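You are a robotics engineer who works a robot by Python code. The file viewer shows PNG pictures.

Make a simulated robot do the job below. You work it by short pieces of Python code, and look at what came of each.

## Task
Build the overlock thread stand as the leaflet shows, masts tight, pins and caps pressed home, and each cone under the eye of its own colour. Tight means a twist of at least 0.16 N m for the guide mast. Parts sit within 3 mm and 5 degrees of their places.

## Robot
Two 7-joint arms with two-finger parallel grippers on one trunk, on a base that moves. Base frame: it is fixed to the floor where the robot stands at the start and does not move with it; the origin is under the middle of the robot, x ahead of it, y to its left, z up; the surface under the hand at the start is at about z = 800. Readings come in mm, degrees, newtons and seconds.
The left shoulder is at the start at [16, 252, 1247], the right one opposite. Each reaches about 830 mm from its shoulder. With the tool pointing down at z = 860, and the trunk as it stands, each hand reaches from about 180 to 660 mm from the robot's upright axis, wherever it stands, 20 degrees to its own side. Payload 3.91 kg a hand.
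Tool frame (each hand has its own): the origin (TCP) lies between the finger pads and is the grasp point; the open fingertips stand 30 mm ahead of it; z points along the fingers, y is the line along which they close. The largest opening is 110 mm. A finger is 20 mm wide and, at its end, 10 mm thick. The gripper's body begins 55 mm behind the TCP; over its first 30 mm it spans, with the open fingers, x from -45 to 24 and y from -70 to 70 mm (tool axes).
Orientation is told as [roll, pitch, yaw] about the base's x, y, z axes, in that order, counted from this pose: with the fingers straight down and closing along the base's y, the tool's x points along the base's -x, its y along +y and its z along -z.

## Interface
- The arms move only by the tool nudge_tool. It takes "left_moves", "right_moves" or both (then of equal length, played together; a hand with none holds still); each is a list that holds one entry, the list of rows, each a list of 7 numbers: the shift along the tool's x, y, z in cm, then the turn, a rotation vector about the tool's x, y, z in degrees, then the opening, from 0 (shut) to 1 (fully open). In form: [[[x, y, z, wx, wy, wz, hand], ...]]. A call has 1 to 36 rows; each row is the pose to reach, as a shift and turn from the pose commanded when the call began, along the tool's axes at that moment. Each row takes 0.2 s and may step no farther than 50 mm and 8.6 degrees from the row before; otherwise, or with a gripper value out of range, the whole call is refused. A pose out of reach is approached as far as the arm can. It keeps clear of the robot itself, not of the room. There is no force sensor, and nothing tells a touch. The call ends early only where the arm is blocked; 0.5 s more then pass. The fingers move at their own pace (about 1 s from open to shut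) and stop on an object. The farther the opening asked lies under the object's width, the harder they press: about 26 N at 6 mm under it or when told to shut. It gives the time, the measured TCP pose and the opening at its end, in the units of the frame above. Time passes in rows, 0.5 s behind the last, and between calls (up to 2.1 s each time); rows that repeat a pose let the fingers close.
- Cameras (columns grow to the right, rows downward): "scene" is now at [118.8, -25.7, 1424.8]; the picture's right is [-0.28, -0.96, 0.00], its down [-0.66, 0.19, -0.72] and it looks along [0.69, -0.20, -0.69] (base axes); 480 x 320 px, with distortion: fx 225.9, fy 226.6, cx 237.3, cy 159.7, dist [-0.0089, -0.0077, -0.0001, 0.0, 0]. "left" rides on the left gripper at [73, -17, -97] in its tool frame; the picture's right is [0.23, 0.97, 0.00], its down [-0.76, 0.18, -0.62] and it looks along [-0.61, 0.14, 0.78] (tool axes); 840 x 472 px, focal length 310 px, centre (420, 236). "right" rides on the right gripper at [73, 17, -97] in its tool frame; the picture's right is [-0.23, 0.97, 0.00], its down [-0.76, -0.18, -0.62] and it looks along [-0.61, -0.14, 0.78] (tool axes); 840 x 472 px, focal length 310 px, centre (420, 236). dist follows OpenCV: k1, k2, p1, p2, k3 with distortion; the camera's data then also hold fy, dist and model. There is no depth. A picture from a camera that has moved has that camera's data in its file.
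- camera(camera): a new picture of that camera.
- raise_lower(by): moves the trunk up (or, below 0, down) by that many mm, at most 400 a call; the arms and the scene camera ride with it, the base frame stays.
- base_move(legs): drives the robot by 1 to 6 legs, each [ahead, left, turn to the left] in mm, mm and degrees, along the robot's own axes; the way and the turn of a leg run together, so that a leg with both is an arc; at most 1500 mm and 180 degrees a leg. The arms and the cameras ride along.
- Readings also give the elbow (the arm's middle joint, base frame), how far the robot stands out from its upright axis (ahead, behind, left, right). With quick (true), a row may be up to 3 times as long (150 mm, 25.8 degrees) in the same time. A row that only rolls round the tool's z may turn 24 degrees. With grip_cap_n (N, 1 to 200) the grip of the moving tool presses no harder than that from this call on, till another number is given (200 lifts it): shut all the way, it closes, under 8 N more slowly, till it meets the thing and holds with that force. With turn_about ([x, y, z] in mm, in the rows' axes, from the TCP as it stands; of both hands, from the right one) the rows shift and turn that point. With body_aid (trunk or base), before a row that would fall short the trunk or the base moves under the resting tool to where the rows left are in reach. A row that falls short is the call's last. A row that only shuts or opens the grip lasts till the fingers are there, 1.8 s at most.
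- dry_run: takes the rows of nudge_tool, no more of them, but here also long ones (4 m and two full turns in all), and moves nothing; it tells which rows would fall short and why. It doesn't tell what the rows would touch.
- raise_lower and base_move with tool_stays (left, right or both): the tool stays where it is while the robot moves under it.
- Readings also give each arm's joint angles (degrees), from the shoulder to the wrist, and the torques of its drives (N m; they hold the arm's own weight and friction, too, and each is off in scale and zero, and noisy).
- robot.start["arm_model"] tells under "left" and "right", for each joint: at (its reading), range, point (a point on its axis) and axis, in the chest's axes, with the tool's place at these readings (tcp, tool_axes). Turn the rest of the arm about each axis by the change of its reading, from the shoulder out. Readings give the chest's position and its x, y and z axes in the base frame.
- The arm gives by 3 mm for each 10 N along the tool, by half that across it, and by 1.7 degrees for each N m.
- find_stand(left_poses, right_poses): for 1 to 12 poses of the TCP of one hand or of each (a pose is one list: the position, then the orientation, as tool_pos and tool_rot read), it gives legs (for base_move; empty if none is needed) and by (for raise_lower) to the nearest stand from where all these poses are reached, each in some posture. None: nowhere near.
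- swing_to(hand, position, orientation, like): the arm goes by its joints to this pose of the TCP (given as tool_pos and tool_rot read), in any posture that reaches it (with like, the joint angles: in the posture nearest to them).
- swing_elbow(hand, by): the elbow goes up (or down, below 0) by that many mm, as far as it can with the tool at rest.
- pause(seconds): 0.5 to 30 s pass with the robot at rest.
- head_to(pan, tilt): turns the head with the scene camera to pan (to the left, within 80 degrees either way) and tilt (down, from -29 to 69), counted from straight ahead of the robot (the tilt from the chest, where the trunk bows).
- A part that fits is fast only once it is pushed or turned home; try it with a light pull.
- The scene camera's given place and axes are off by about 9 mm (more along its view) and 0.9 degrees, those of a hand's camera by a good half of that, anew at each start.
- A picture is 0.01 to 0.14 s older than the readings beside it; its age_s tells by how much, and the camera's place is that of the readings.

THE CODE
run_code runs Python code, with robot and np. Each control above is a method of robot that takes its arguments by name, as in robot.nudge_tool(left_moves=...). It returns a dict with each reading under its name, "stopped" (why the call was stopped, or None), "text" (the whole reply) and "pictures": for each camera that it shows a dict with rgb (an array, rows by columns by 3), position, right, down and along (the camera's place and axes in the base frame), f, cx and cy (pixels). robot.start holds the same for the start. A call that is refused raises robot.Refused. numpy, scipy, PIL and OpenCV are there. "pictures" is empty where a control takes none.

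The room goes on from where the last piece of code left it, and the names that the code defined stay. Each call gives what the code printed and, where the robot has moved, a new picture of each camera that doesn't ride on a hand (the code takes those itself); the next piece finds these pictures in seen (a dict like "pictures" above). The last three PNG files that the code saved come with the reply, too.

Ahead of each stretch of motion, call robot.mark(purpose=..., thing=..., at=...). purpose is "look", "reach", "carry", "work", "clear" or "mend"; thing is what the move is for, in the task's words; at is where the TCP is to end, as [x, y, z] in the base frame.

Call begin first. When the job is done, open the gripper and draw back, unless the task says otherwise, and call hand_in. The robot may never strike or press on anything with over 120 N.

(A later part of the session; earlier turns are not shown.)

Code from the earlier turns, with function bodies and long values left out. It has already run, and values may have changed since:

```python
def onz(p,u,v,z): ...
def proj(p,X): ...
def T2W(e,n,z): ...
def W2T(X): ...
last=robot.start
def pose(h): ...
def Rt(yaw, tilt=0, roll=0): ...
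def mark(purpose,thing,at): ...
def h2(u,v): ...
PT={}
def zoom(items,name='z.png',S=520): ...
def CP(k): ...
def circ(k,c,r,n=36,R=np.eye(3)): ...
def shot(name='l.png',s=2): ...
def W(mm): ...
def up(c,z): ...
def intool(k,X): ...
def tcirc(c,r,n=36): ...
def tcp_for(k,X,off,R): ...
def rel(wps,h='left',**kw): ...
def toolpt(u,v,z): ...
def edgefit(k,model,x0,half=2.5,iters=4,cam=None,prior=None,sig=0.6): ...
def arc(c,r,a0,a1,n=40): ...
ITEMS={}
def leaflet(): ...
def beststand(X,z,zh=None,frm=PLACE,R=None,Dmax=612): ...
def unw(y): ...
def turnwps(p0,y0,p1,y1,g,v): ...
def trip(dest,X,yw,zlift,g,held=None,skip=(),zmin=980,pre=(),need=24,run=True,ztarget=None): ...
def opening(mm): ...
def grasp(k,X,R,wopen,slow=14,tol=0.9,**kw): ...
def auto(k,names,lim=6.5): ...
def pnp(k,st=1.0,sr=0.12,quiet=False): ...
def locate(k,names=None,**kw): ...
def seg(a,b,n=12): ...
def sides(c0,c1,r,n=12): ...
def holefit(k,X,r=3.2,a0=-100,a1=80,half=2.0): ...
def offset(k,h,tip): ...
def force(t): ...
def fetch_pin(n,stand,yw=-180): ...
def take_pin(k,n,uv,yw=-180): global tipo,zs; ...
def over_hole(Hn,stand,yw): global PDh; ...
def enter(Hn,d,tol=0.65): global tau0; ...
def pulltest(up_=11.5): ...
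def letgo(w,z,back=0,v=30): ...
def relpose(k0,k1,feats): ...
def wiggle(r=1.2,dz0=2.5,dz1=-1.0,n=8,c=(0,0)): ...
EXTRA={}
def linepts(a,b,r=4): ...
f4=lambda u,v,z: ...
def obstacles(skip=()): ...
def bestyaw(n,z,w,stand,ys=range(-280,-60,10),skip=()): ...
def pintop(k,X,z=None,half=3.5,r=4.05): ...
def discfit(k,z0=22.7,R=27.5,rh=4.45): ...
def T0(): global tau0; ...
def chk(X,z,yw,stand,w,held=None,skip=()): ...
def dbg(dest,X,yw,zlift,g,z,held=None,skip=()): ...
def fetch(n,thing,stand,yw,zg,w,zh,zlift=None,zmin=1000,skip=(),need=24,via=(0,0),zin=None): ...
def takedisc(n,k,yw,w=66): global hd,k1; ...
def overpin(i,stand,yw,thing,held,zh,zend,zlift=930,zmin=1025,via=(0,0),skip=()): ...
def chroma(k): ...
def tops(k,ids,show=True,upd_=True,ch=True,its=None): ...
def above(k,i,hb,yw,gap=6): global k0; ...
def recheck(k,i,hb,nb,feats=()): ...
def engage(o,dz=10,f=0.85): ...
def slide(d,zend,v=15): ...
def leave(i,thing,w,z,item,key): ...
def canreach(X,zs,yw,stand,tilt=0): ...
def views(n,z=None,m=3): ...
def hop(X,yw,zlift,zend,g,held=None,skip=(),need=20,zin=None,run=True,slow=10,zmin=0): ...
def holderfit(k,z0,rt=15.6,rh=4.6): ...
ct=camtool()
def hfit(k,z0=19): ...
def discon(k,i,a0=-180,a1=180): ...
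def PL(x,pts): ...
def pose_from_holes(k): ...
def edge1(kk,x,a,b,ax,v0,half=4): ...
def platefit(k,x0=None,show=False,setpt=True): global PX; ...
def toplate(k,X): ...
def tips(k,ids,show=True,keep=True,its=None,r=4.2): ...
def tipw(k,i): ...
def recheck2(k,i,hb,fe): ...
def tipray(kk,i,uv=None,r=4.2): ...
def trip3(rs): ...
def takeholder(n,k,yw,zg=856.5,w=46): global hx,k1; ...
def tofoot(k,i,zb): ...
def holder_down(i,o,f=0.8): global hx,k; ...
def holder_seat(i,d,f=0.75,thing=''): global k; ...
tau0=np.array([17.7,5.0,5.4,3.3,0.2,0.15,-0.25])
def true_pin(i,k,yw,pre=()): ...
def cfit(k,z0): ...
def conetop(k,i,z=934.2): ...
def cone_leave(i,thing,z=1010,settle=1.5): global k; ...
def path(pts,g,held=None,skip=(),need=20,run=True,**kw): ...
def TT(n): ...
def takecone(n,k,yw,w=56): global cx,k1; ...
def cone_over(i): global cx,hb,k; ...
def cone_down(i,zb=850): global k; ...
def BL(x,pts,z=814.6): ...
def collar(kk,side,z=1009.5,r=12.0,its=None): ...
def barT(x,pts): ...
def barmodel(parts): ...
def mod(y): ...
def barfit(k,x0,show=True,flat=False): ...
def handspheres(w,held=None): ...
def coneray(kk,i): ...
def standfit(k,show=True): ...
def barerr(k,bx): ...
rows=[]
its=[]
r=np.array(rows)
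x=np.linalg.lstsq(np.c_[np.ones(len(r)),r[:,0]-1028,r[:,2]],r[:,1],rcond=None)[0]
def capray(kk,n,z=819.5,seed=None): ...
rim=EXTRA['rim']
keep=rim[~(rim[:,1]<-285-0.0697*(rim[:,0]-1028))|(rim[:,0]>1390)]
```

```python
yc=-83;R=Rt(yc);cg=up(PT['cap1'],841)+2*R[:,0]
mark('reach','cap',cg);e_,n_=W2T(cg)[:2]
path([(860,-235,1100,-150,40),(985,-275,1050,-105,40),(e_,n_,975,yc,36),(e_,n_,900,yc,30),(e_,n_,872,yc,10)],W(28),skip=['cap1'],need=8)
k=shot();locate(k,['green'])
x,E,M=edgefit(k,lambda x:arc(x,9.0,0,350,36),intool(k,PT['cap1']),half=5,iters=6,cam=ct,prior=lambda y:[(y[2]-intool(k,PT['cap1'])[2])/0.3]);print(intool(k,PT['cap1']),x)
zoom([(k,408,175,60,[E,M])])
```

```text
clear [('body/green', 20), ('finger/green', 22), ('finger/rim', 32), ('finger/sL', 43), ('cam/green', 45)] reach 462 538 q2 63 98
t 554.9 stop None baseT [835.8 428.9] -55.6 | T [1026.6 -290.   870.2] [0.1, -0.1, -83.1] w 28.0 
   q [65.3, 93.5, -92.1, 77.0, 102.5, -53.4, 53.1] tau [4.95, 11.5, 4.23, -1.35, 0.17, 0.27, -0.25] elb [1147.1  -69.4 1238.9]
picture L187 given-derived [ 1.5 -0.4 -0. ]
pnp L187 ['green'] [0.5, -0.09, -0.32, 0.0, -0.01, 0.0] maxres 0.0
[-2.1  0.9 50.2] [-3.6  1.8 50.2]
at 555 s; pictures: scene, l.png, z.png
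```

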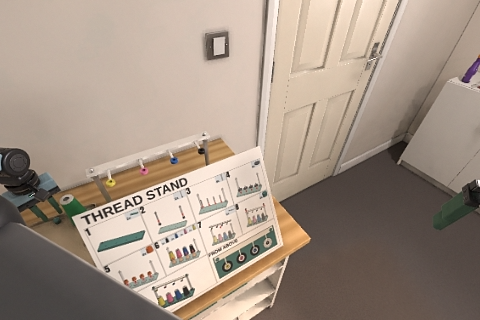

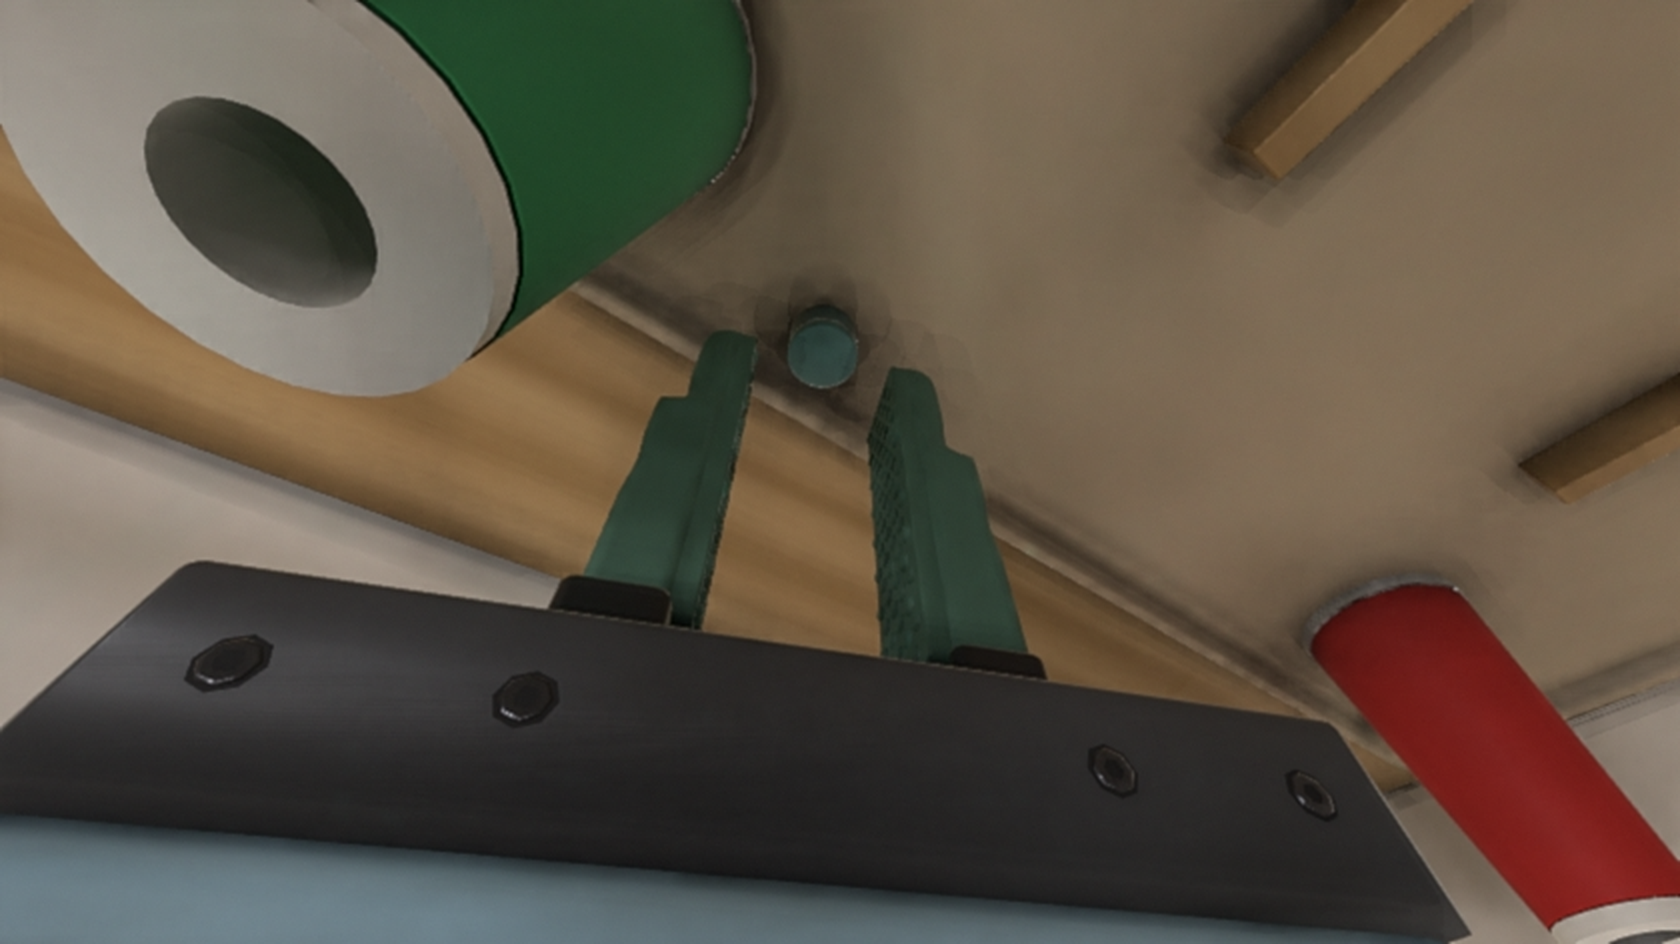

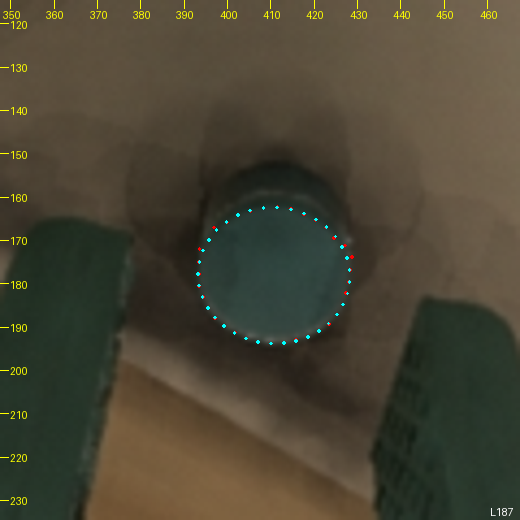

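```python
print('green in tool',intool(k,PT['green']))
o=offset(k,x,np.array([-2,0,21.5]));print(o)
T0();rel([((.9*o[0],.9*o[1],-12),W(27),8),((.9*o[0],.9*o[1],o[2]+6),W(26),8),((.9*o[0],.9*o[1],o[2]),W(26),4)]);print(force(tau0))
k=shot()
def capfit(k,x0,sz=0.5,show=True):
    x,E,M=edgefit(k,lambda x:arc(x,9.0,0,350,36),x0,half=4,iters=6,cam=ct,prior=lambda y:[(y[2]-x0[2])/sz]);print('cap',x)
    if show: zoom([(k,408,190,45,[E,M,tcirc(x+[0,0,12.7],9)])])
    return x
x=capfit(k,np.array([-2,0,21.5]))
```

```text
green in tool [ 48.1 -52.2 -42.1]
[  2.2  -1.  -28.7]
t 556.2 stop None baseT [835.8 428.9] -55.6 | T [1030.1 -289.4  842.1] [0.2, 0.0, -83.1] w 26.8 
   q [62.8, 90.5, -94.1, 73.5, 105.0, -49.6, 51.3] tau [5.39, 11.67, 3.31, -0.36, 0.13, 0.27, -0.24] elb [1136.6  -75.3 1225.4]
[-0.   0.6 -0.2]
picture L188 given-derived [ 1.8 -0.3  0.2]
cap [-3.1 -1.  22. ]
at 556 s; pictures: scene, l.png, z.png
```

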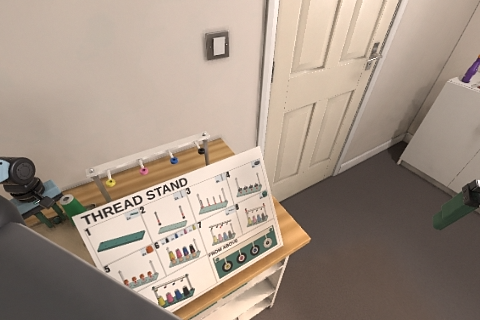

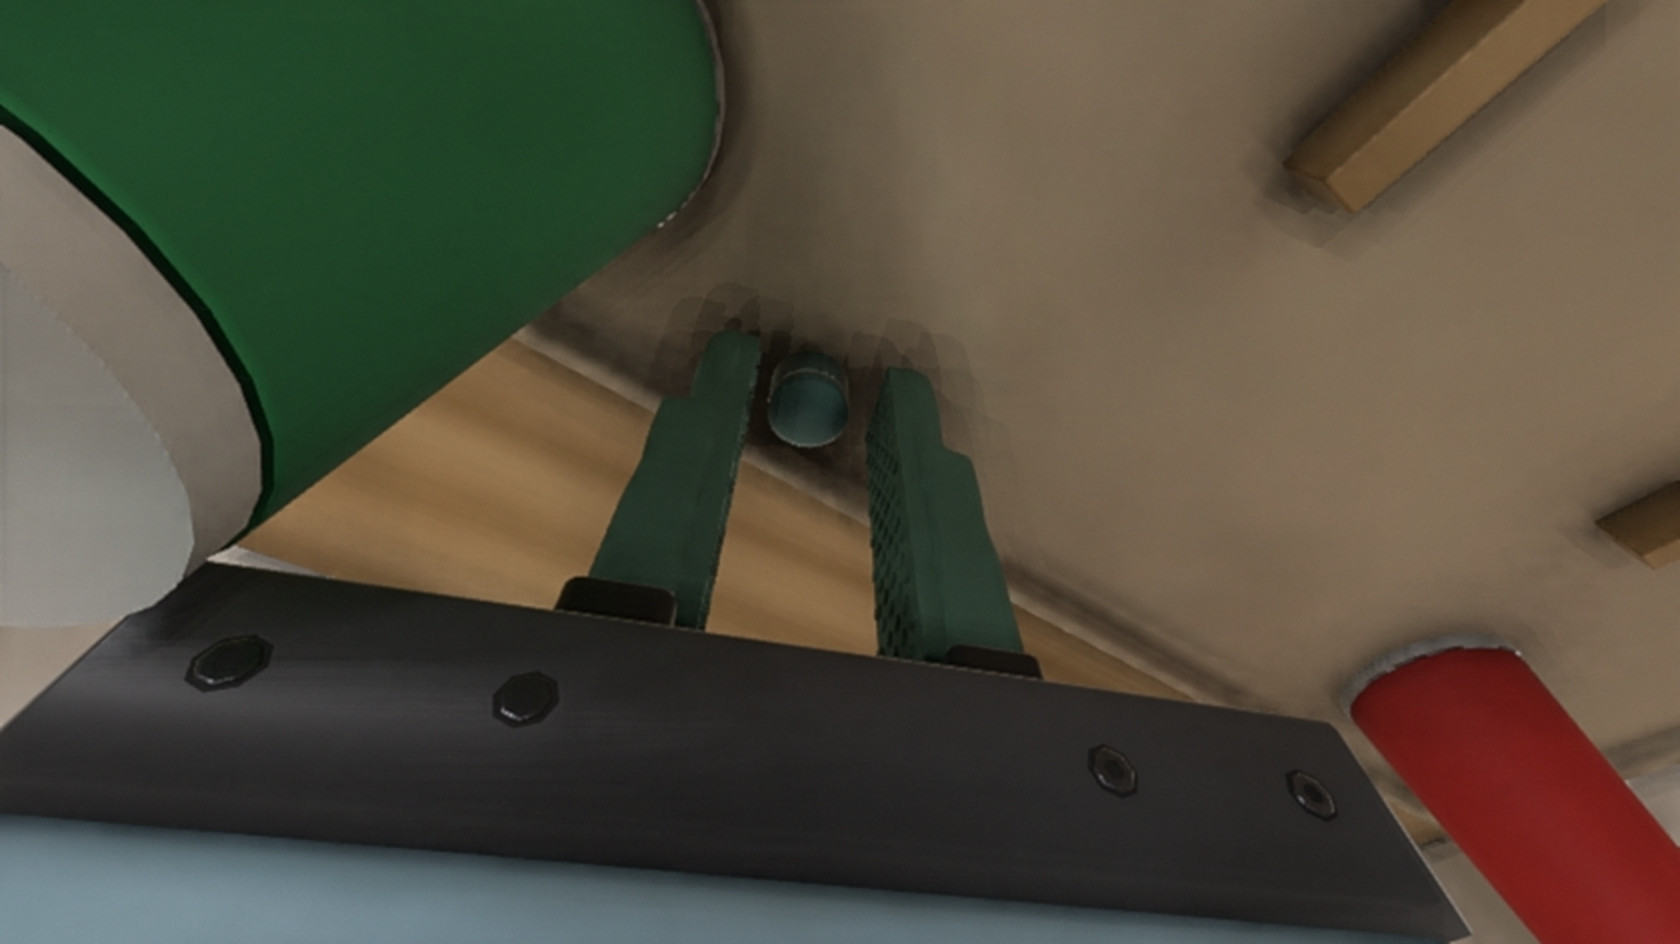

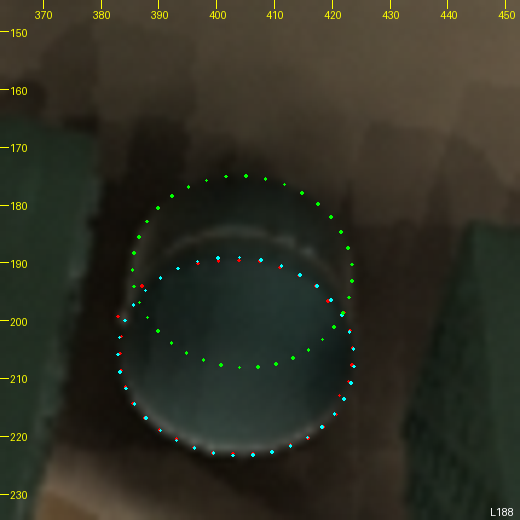

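```python
rel([((-0.5,0,0),0.0,1)])
k1=shot('z1.png',1);xc=capfit(k1,np.array([-3.1,0,22]),show=False)
assert 15<last['left_width']<19.5
del ITEMS['cap1']
HK=(22,35,9,9);yp=-192.0;R=Rt(yp);cb=xc+[0,0,12.7]
c=tcp_for('none',up(PT['sR'],1028),cb,R);eR,nR=W2T(c)[:2];print(eR,nR)
mark('carry','cap onto the right-hand peg',up(c,1053))
e_,n_=W2T(pose('left')[0])[:2]
path([(e_,n_,865,yc,12),(e_,n_,965,yc,34),(985,-272,1055,-105,40),(860,-230,1105,-140,42),(640,-204,1112,-182,42),(eR,nR,1104,yp,28),(eR,nR,1090,yp,10)],0.0,HK,skip=['rim'],need=5)
k=shot();xc=capfit(k,xc,show=False)
```

```text
t 557.4 stop None baseT [835.8 428.9] -55.6 | T [1028.8 -289.8  840.5] [0.2, -0.1, -83.1] w 17.1 
   q [62.8, 90.3, -94.0, 73.3, 105.0, -49.5, 51.3] tau [4.75, 12.23, 2.73, -0.7, 0.24, 0.03, -0.26] elb [1135.5  -75.3 1224.1]
picture L189 given-derived [ 2.7 -0.3  1.5]
cap [-3.8  0.1 22.1]
550.9711607952624 -199.17116399308574
clear [('body/green', 7), ('cam/green', 22), ('held/sR', 23), ('finger/green', 27), ('finger/sR', 36)] reach 459 586 q2 34 98
t 562.8 stop None baseT [835.9 428.9] -55.6 | T [ 551.2 -198.5 1093.1] [0.1, -0.3, 168.4] w 17.1 
   q [94.0, 37.5, -68.7, 59.5, 76.4, -101.8, -15.3] tau [20.74, 2.0, 4.2, 2.12, 0.15, 0.1, -0.21] elb [ 835.   -90.6 1226.9]
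picture L190 given-derived [ 0.9 -1.3  1.2]
cap [-3.5  0.3 21.9]
at 563 s; pictures: scene, z1.png, l.png
```

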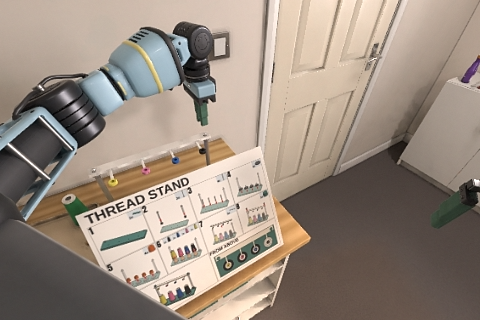

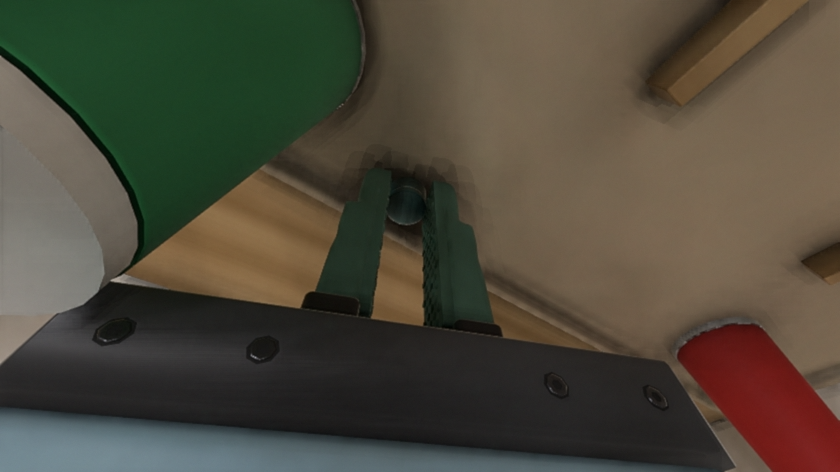

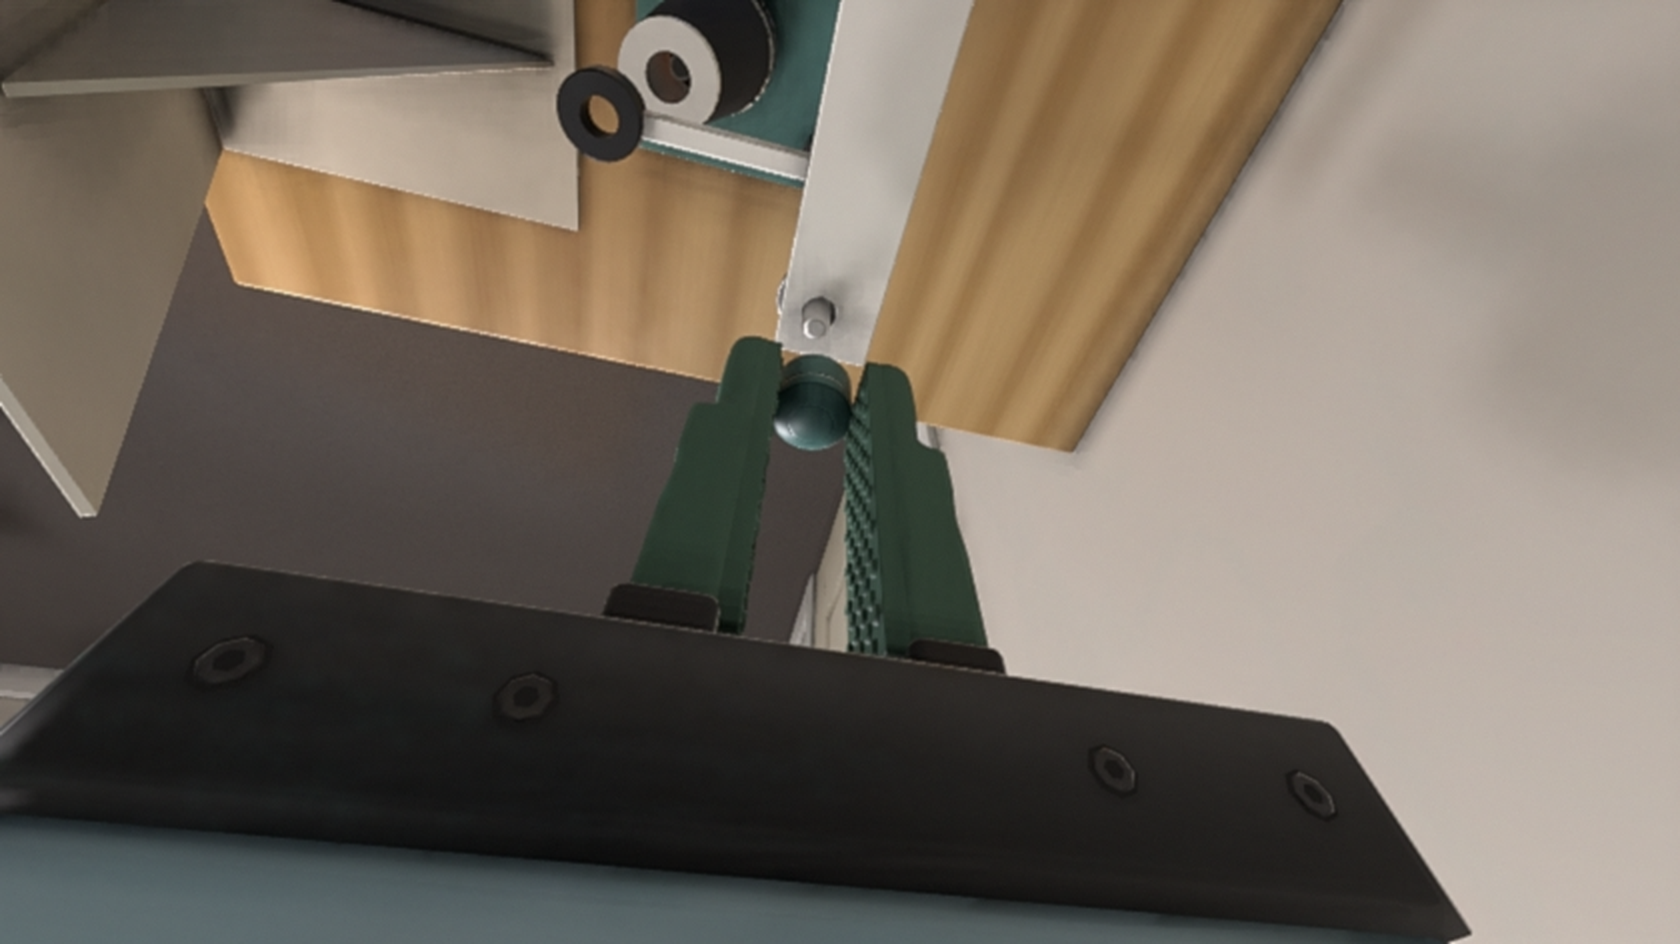

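```python
k=shot('l.png',2)
zoom([(k,400,150,120)],'z1.png',S=960)
p,R=pose('left');print(W2T(p),R)
```

```text
picture L191 given-derived [ 0.9 -1.3  1.2]
[ 551.2 -198.5 1093.1] [[ 1.  -0.2 -0. ]
 [-0.2 -1.  -0. ]
 [-0.   0.  -1. ]]
at 563 s; pictures: l.png, z1.png
```

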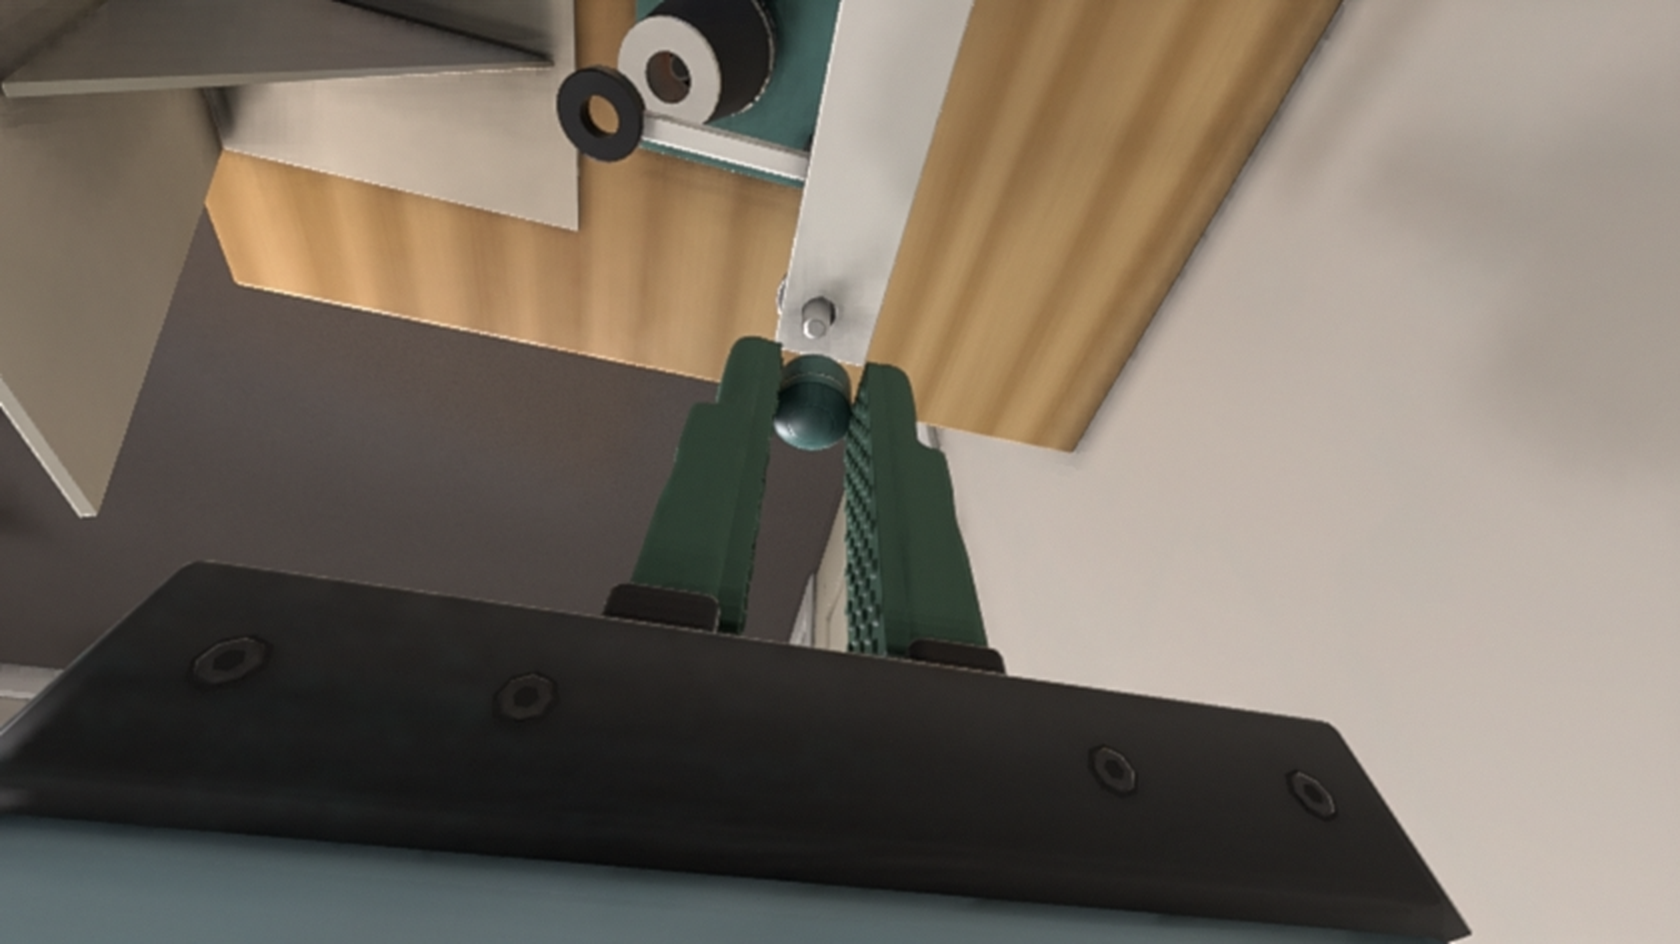

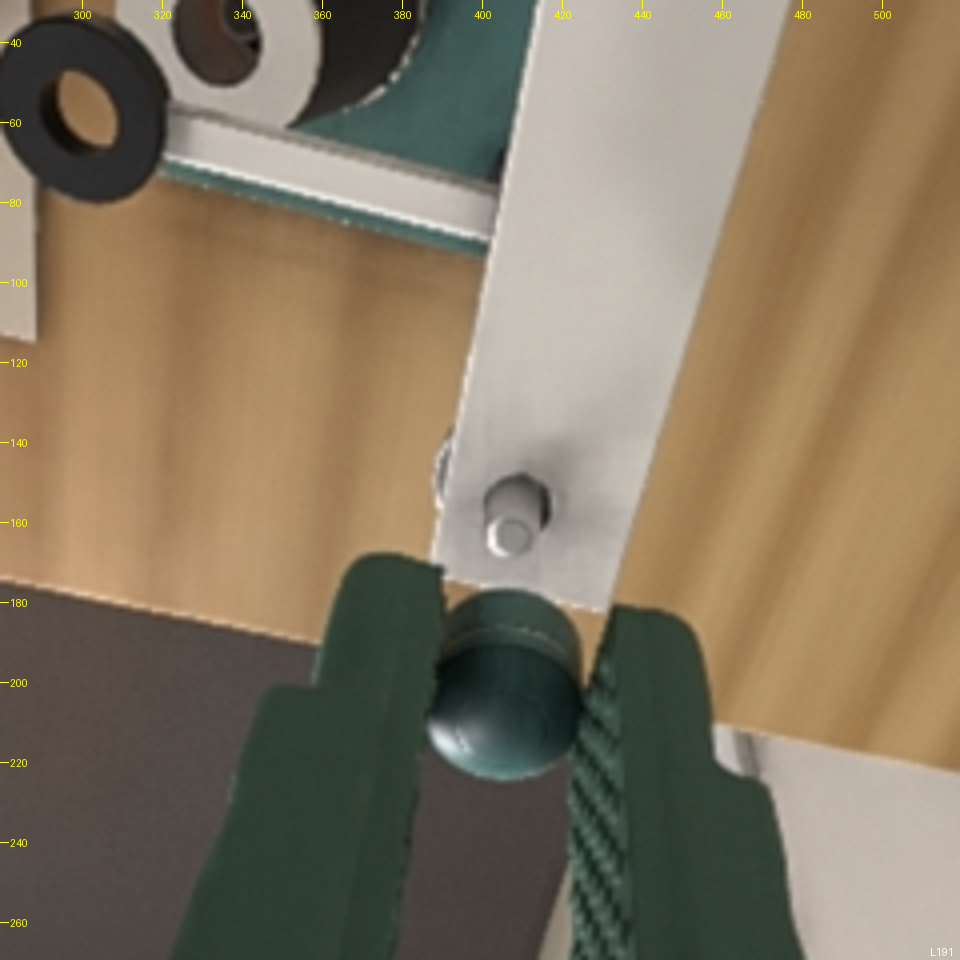

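```python
def endparts(s=-1,hole=True,end=True,x0=168):
    P=[seg((s*x0,11.1,0),(s*128,11.1,0),14),seg((s*112,11.1,0),(s*98,11.1,0),6),seg((s*x0,-17.05,0),(s*95,-17.05,0),24),arc((s*120,62,0),4.25,0,350,24),arc((s*120,62,0),9.96,-50,230,30)]
    if end: P.append(seg((s*170,-14,0),(s*170,8,0),10))
    return P
def endfit(k,x0,parts,view,sflat=1.0):
    x,E,M=edgefit(k,barmodel(parts),x0,half=4,iters=8,cam=ct,prior=lambda y:[y[3]/sflat,y[4]/sflat])
    print('bar in hand',np.round(x,2).tolist(),'holes',np.round(barT(x,[(156,0,0),(-156,0,0)]),2).tolist())
    return x,E,M
xb,E,M=endfit(k,np.array([152,0,75.6,0,0,0.]),endparts(-1),None)
h=barT(xb,[(-156,0,0)])[0]
zoom([(k,380,110,110,[E,M]),(k,408,165,25,[tcirc(h,4.6),tcirc(h+[0,0,-10],2.7),tcirc(h+[0,0,-8.7],4)])],'z1.png',S=780)
```

```text
bar in hand [152.62, 1.27, 79.61, 0.3, -1.12, 0.48] holes [[308.58, 2.56, 82.67], [-3.35, -0.02, 76.56]]
at 563 s; pictures: z1.png
```

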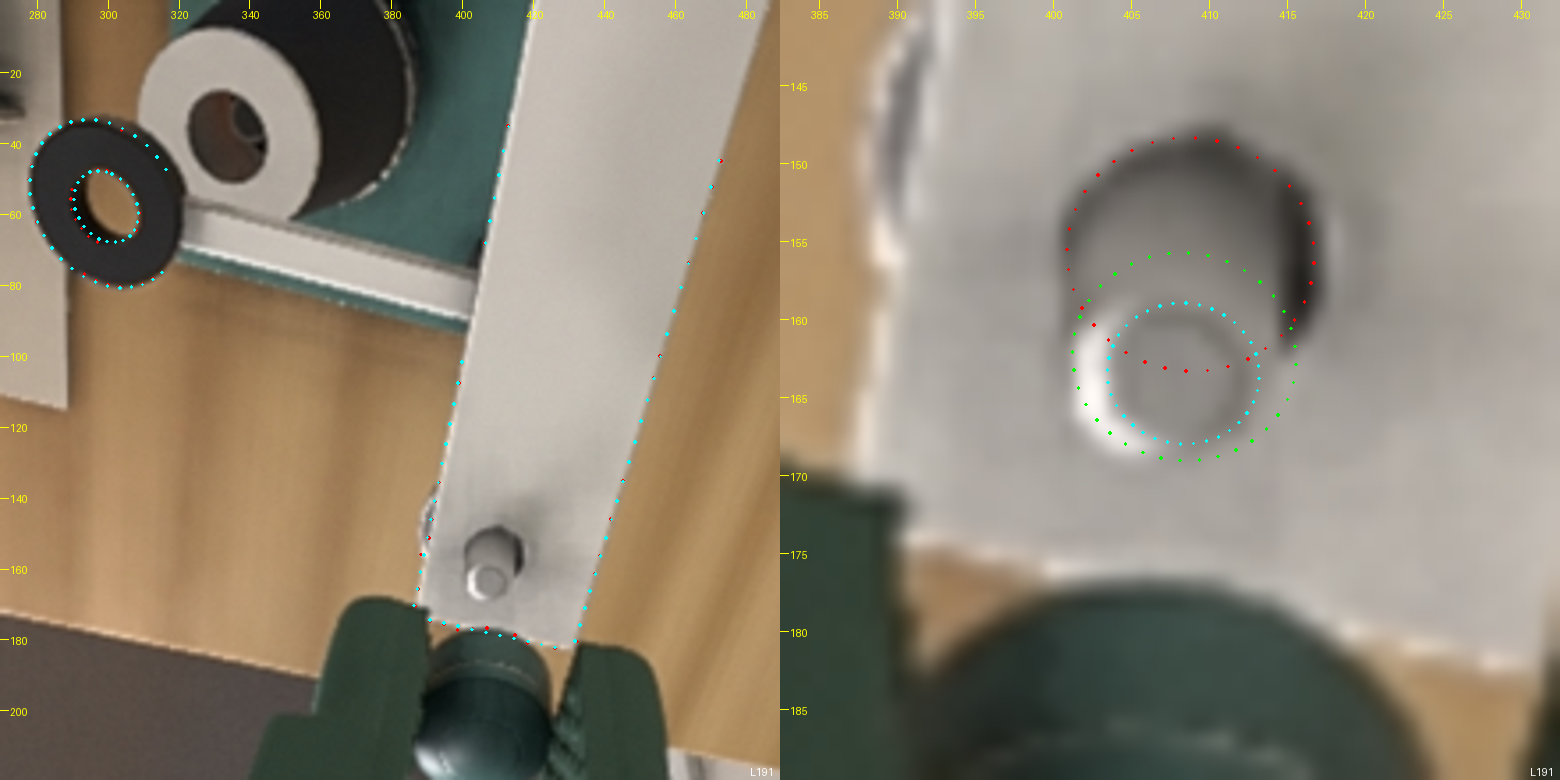

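```python
xc=capfit(k,xc,0.5,show=False)
zoom([(k,406,198,32,[tcirc(xc,9),tcirc(xc+[0,0,12.7],9)]),(k,406,198,32)],'z1.png',S=780)
pg=h+[0,-0.35,-10]
print(offset(k,pg,xc+[0,0,12.7]))
```

```text
cap [-3.4  0.2 21.8]
[ -0.1   0.5 -32.1]
at 563 s; pictures: z1.png
```

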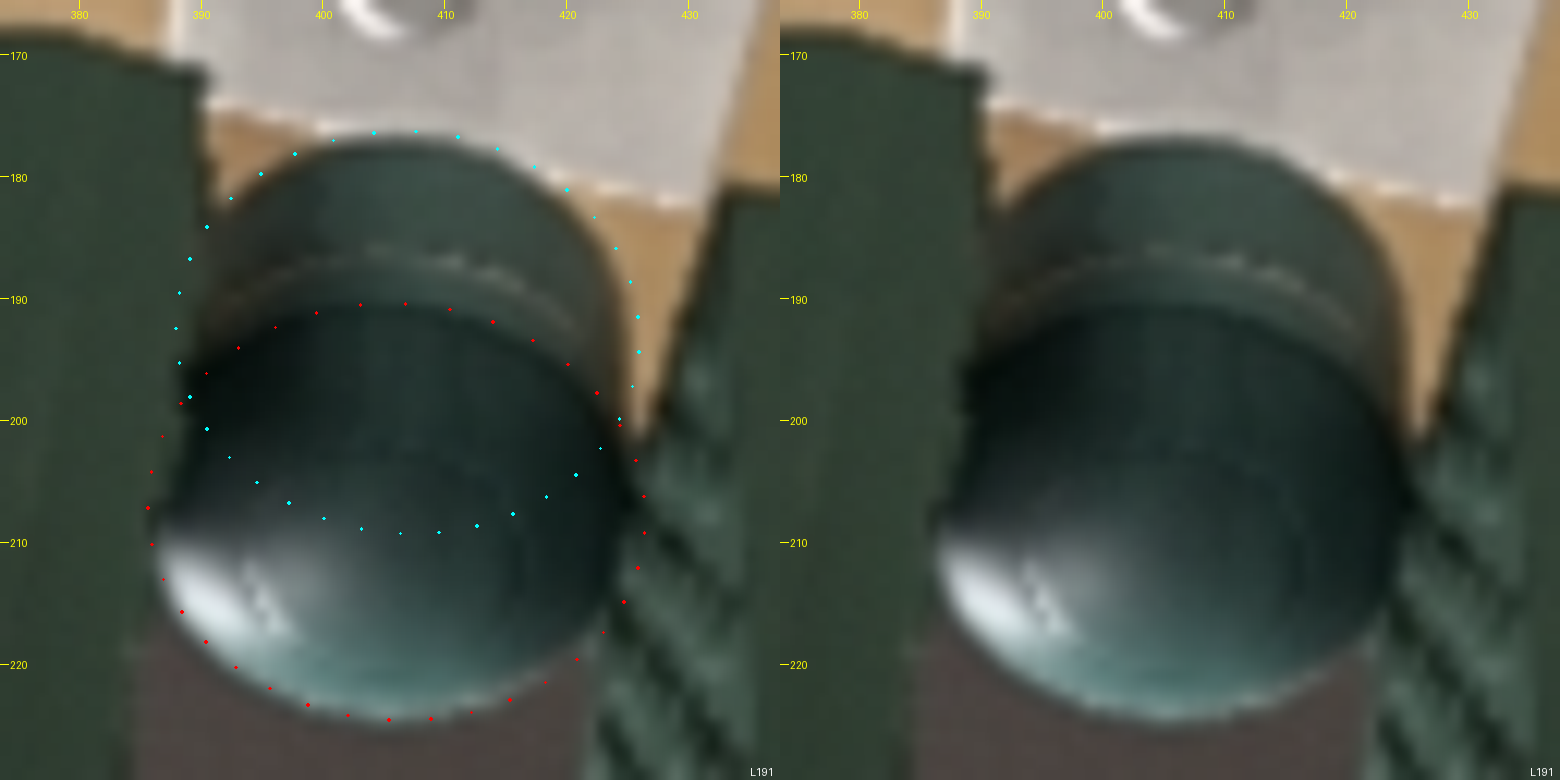

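```python
mark('carry','cap onto the right mast peg',T2W(551.1,-198,1051))
rel([((-0.1,0.5,-20),0,14),((-0.1,0.5,-27),0,6)])
k=shot('l.png',1)
xb,E,M=endfit(k,xb+[0,0.5,-27,0,0,0],endparts(-1,end=False,x0=150),None)
h=barT(xb,[(-156,0,0)])[0];pg=h+[0,-0.35,-10]
xc=capfit(k,xc,0.5,show=False)
print(offset(k,pg,xc+[0,0,12.7]))
zoom([(k,380,130,130,[E,M]),(k,406,190,40,[tcirc(xc,9),tcirc(xc+[0,0,12.7],9),tcirc(h,4.6)])],'z1.png',S=780)
```

```text
t 564.1 stop None baseT [835.8 428.9] -55.6 | T [ 552.3 -198.9 1065.5] [0.1, -0.2, 168.4] w 17.1 
   q [92.5, 38.5, -71.0, 60.6, 77.4, -98.4, -14.7] tau [21.27, 1.57, 4.54, 1.57, 0.16, 0.22, -0.3] elb [ 840.8  -92.8 1217.9]
picture L192 given-derived [ 1.4 -1.9  0.9]
bar in hand [151.08, 1.01, 49.38, 0.15, 0.06, 0.45] holes [[307.08, 2.24, 49.22], [-4.91, -0.22, 49.54]]
cap [-3.2  0.2 21.5]
[-1.8  0.8 -5.3]
at 564 s; pictures: scene, l.png, z1.png
```

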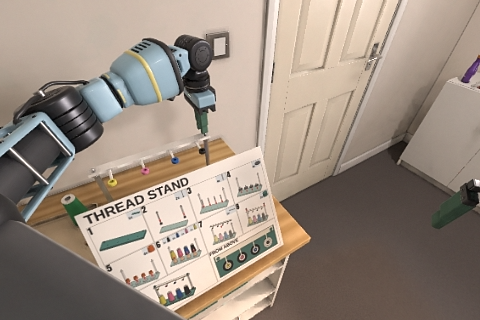

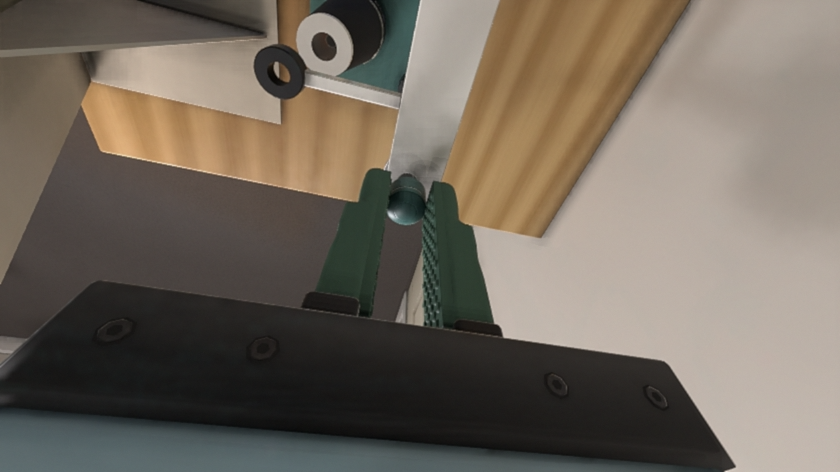

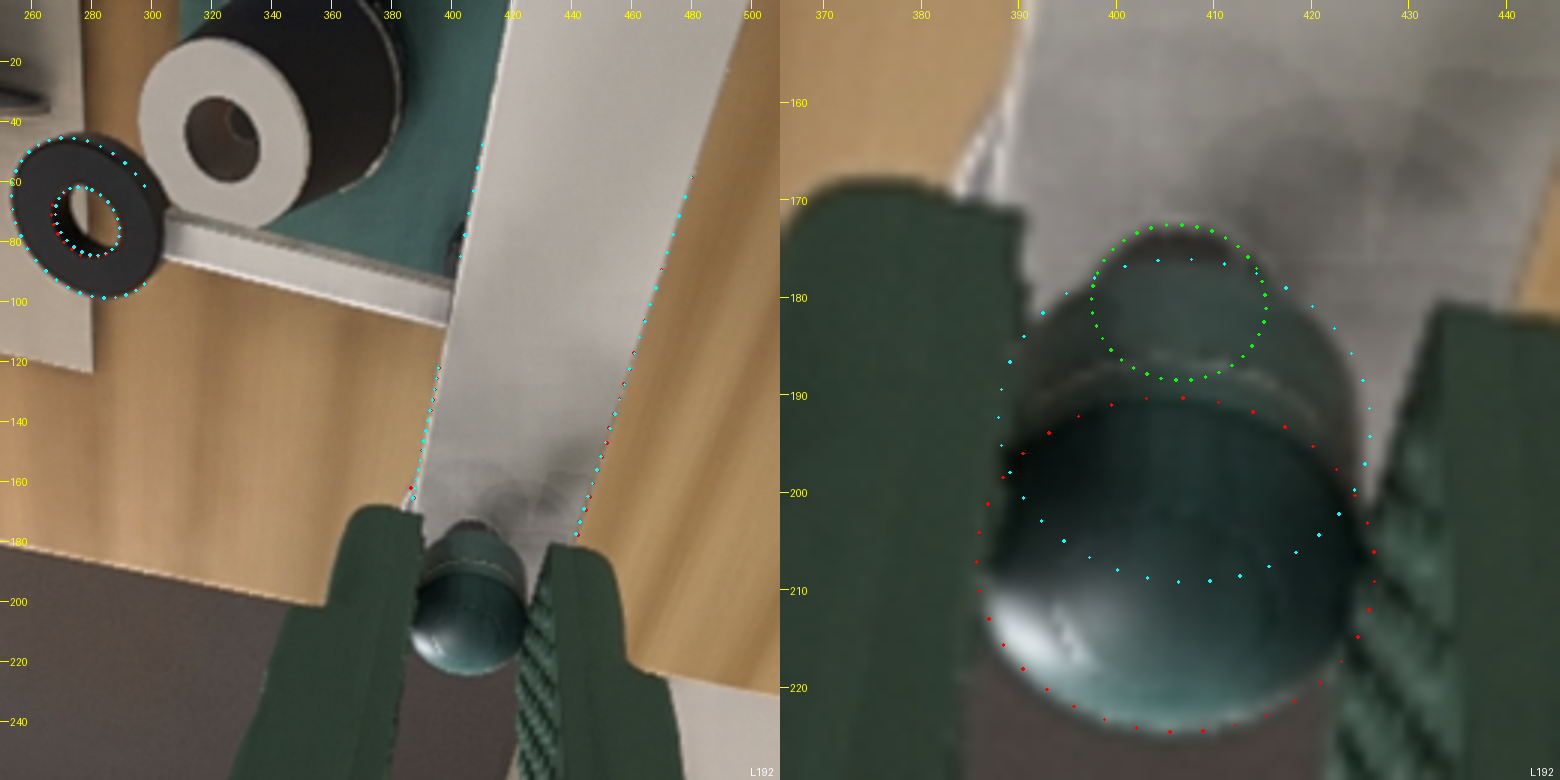

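```python
k,F=engage((-1.65,0.8),dz=9,f=0.85)
xb2,E,M=endfit(k,xb+[1.5,0.7,-9,0,0,0],endparts(-1,end=False,x0=146),None)
xc2=capfit(k,xc,0.5,show=False)
h=barT(xb2,[(-156,0,0)])[0];print('offset',offset(k,h+[0,-0.35,0],xc2+[0,0,12.7]))
```

```text
t 565.9 stop None baseT [835.7 429. ] -55.6 | T [ 551.4 -198.3 1057.3] [0.1, -0.3, 168.4] w 17.1 
   q [91.6, 38.4, -71.0, 60.6, 77.1, -97.5, -14.8] tau [20.55, 4.31, 3.87, 2.47, 0.01, -0.17, -0.32] elb [ 841.3  -95.5 1212.3]
force [ 3.2 -0.6 -0.3]
picture L193 given-derived [ 1.2 -1.9 -0.1]
bar in hand [152.15, 1.52, 39.72, -0.04, 0.17, 0.4] holes [[308.14, 2.62, 39.25], [-3.85, 0.43, 40.19]]
cap [-3.2  0.2 21.5]
offset [-0.7  0.1 -6. ]
at 566 s; pictures: scene, z0.png, z.png
```

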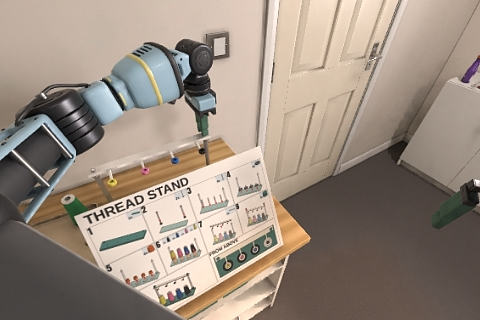

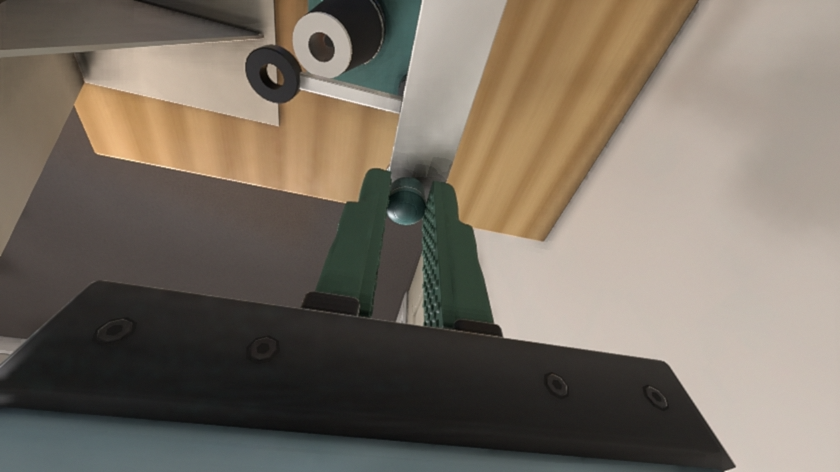

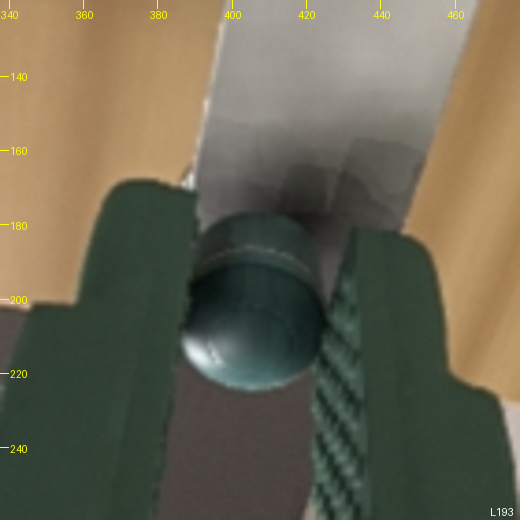

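```python
mark('work','press the cap home on the right mast peg',T2W(551,-198.3,1050))
rel([((-0.4,0,-9),0,3)])
print('force',force(tau0))
k=shot('z0.png',1)
xb2,E,M=endfit(k,xb2+[0,0,-6,0,0,0],endparts(-1,end=False,x0=143),None)
xc2=capfit(k,xc,1.5,show=False)
h=barT(xb2,[(-156,0,0)])[0];print('offset',offset(k,h+[0,-0.35,0],xc2+[0,0,12.7]))
zoom([(k,380,130,130,[E,M]),(k,406,190,40,[tcirc(xc2,9),tcirc(xc2+[0,0,12.7],9),tcirc(h,9)])],'z1.png',S=780)
```

```text
t 567.1 stop None baseT [835.9 428.9] -55.6 | T [ 551.7 -198.4 1052.2] [0.1, -0.7, 168.3] w 17.1 
   q [91.1, 38.3, -70.9, 60.3, 77.0, -96.9, -15.0] tau [14.24, 2.67, 1.8, 1.16, -0.24, -0.1, -0.21] elb [ 840.9  -95.1 1209.1]
force [  1.8  -1.  -11.2]
picture L194 given-derived [ 0.6 -1.8  0.5]
bar in hand [152.22, 1.76, 35.29, -0.09, 0.3, 0.52] holes [[308.21, 3.17, 34.47], [-3.77, 0.35, 36.11]]
cap [-3.1  0.2 21.4]
offset [-0.7  0.2 -2. ]
at 567 s; pictures: scene, z0.png, z1.png
```

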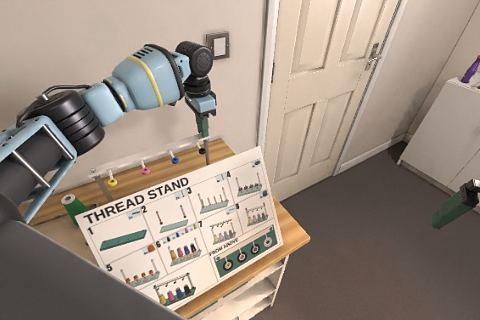

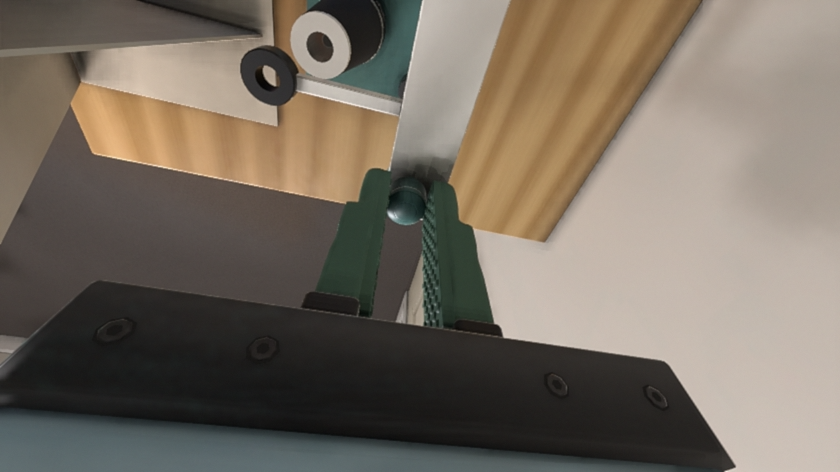

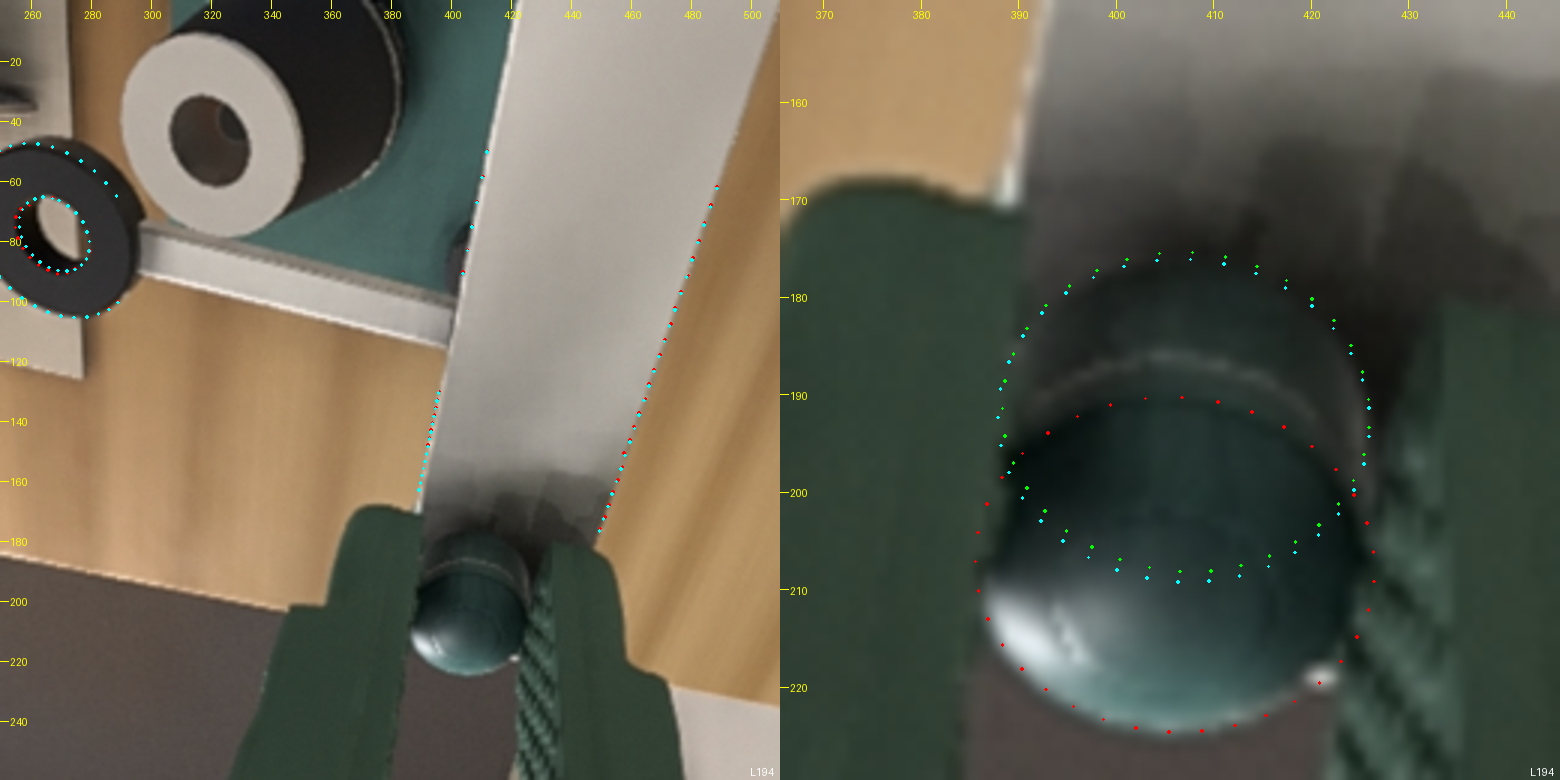

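```python
def capstate(s=-1,dz=0,x0=143,show=True):
    global k,xb2,xc2,h
    k=shot('z0.png',1)
    xb2,E,M=endfit(k,xb2+[0,0,dz,0,0,0],endparts(s,end=False,x0=x0),None)
    xc2=capfit(k,xc2,1.5,show=False)
    h=barT(xb2,[(s*156,0,0)])[0];print('offset',offset(k,h,xc2+[0,0,12.7]))
    if show: zoom([(k,380,130,130,[E,M]),(k,406,190,40,[tcirc(xc2,9),tcirc(xc2+[0,0,12.7],9),tcirc(h,9)])],'z1.png',S=780)
print(last.keys())
```

```text
dict_keys(['stopped', 'text', 'time', 'left_tool_pos', 'left_tool_rot', 'left_width', 'left_joint angles', 'left_joint torques', 'left_elbow', 'right_tool_pos', 'right_tool_rot', 'right_width', 'right_joint angles', 'right_joint torques', 'right_elbow', "left joints allow a turn about the tool's z of", 'trunk travel left (down, up)', 'robot x, y, heading', 'stands out', 'chest position', 'chest axes', 'head pan, tilt', 'pictures'])
at 567 s; pictures: none, as the robot has not moved
```

```python
rel([((-0.9,0.1,-5),0,2.5)])
print('force',force(tau0))
capstate(-1,-1)
```

```text
t 568.2 stop None baseT [835.8 429. ] -55.6 | T [ 551.4 -198.7 1051.7] [0.1, -0.8, 168.4] w 17.1 
   q [91.0, 38.2, -70.7, 60.0, 76.8, -96.6, -15.2] tau [11.01, 2.44, -0.01, 0.37, -0.2, 0.16, -0.28] elb [ 841.4  -94.  1208.4]
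force [  0.6  -1.6 -17.5]
picture L195 given-derived [ 0.7 -1.   0.1]
bar in hand [152.53, 1.56, 34.15, -0.02, 0.54, 0.49] holes [[308.51, 2.9, 32.68], [-3.46, 0.23, 35.61]]
cap [-2.8  0.2 20.7]
offset [-0.7 -0.  -2.2]
at 568 s; pictures: scene, z0.png, z1.png
```

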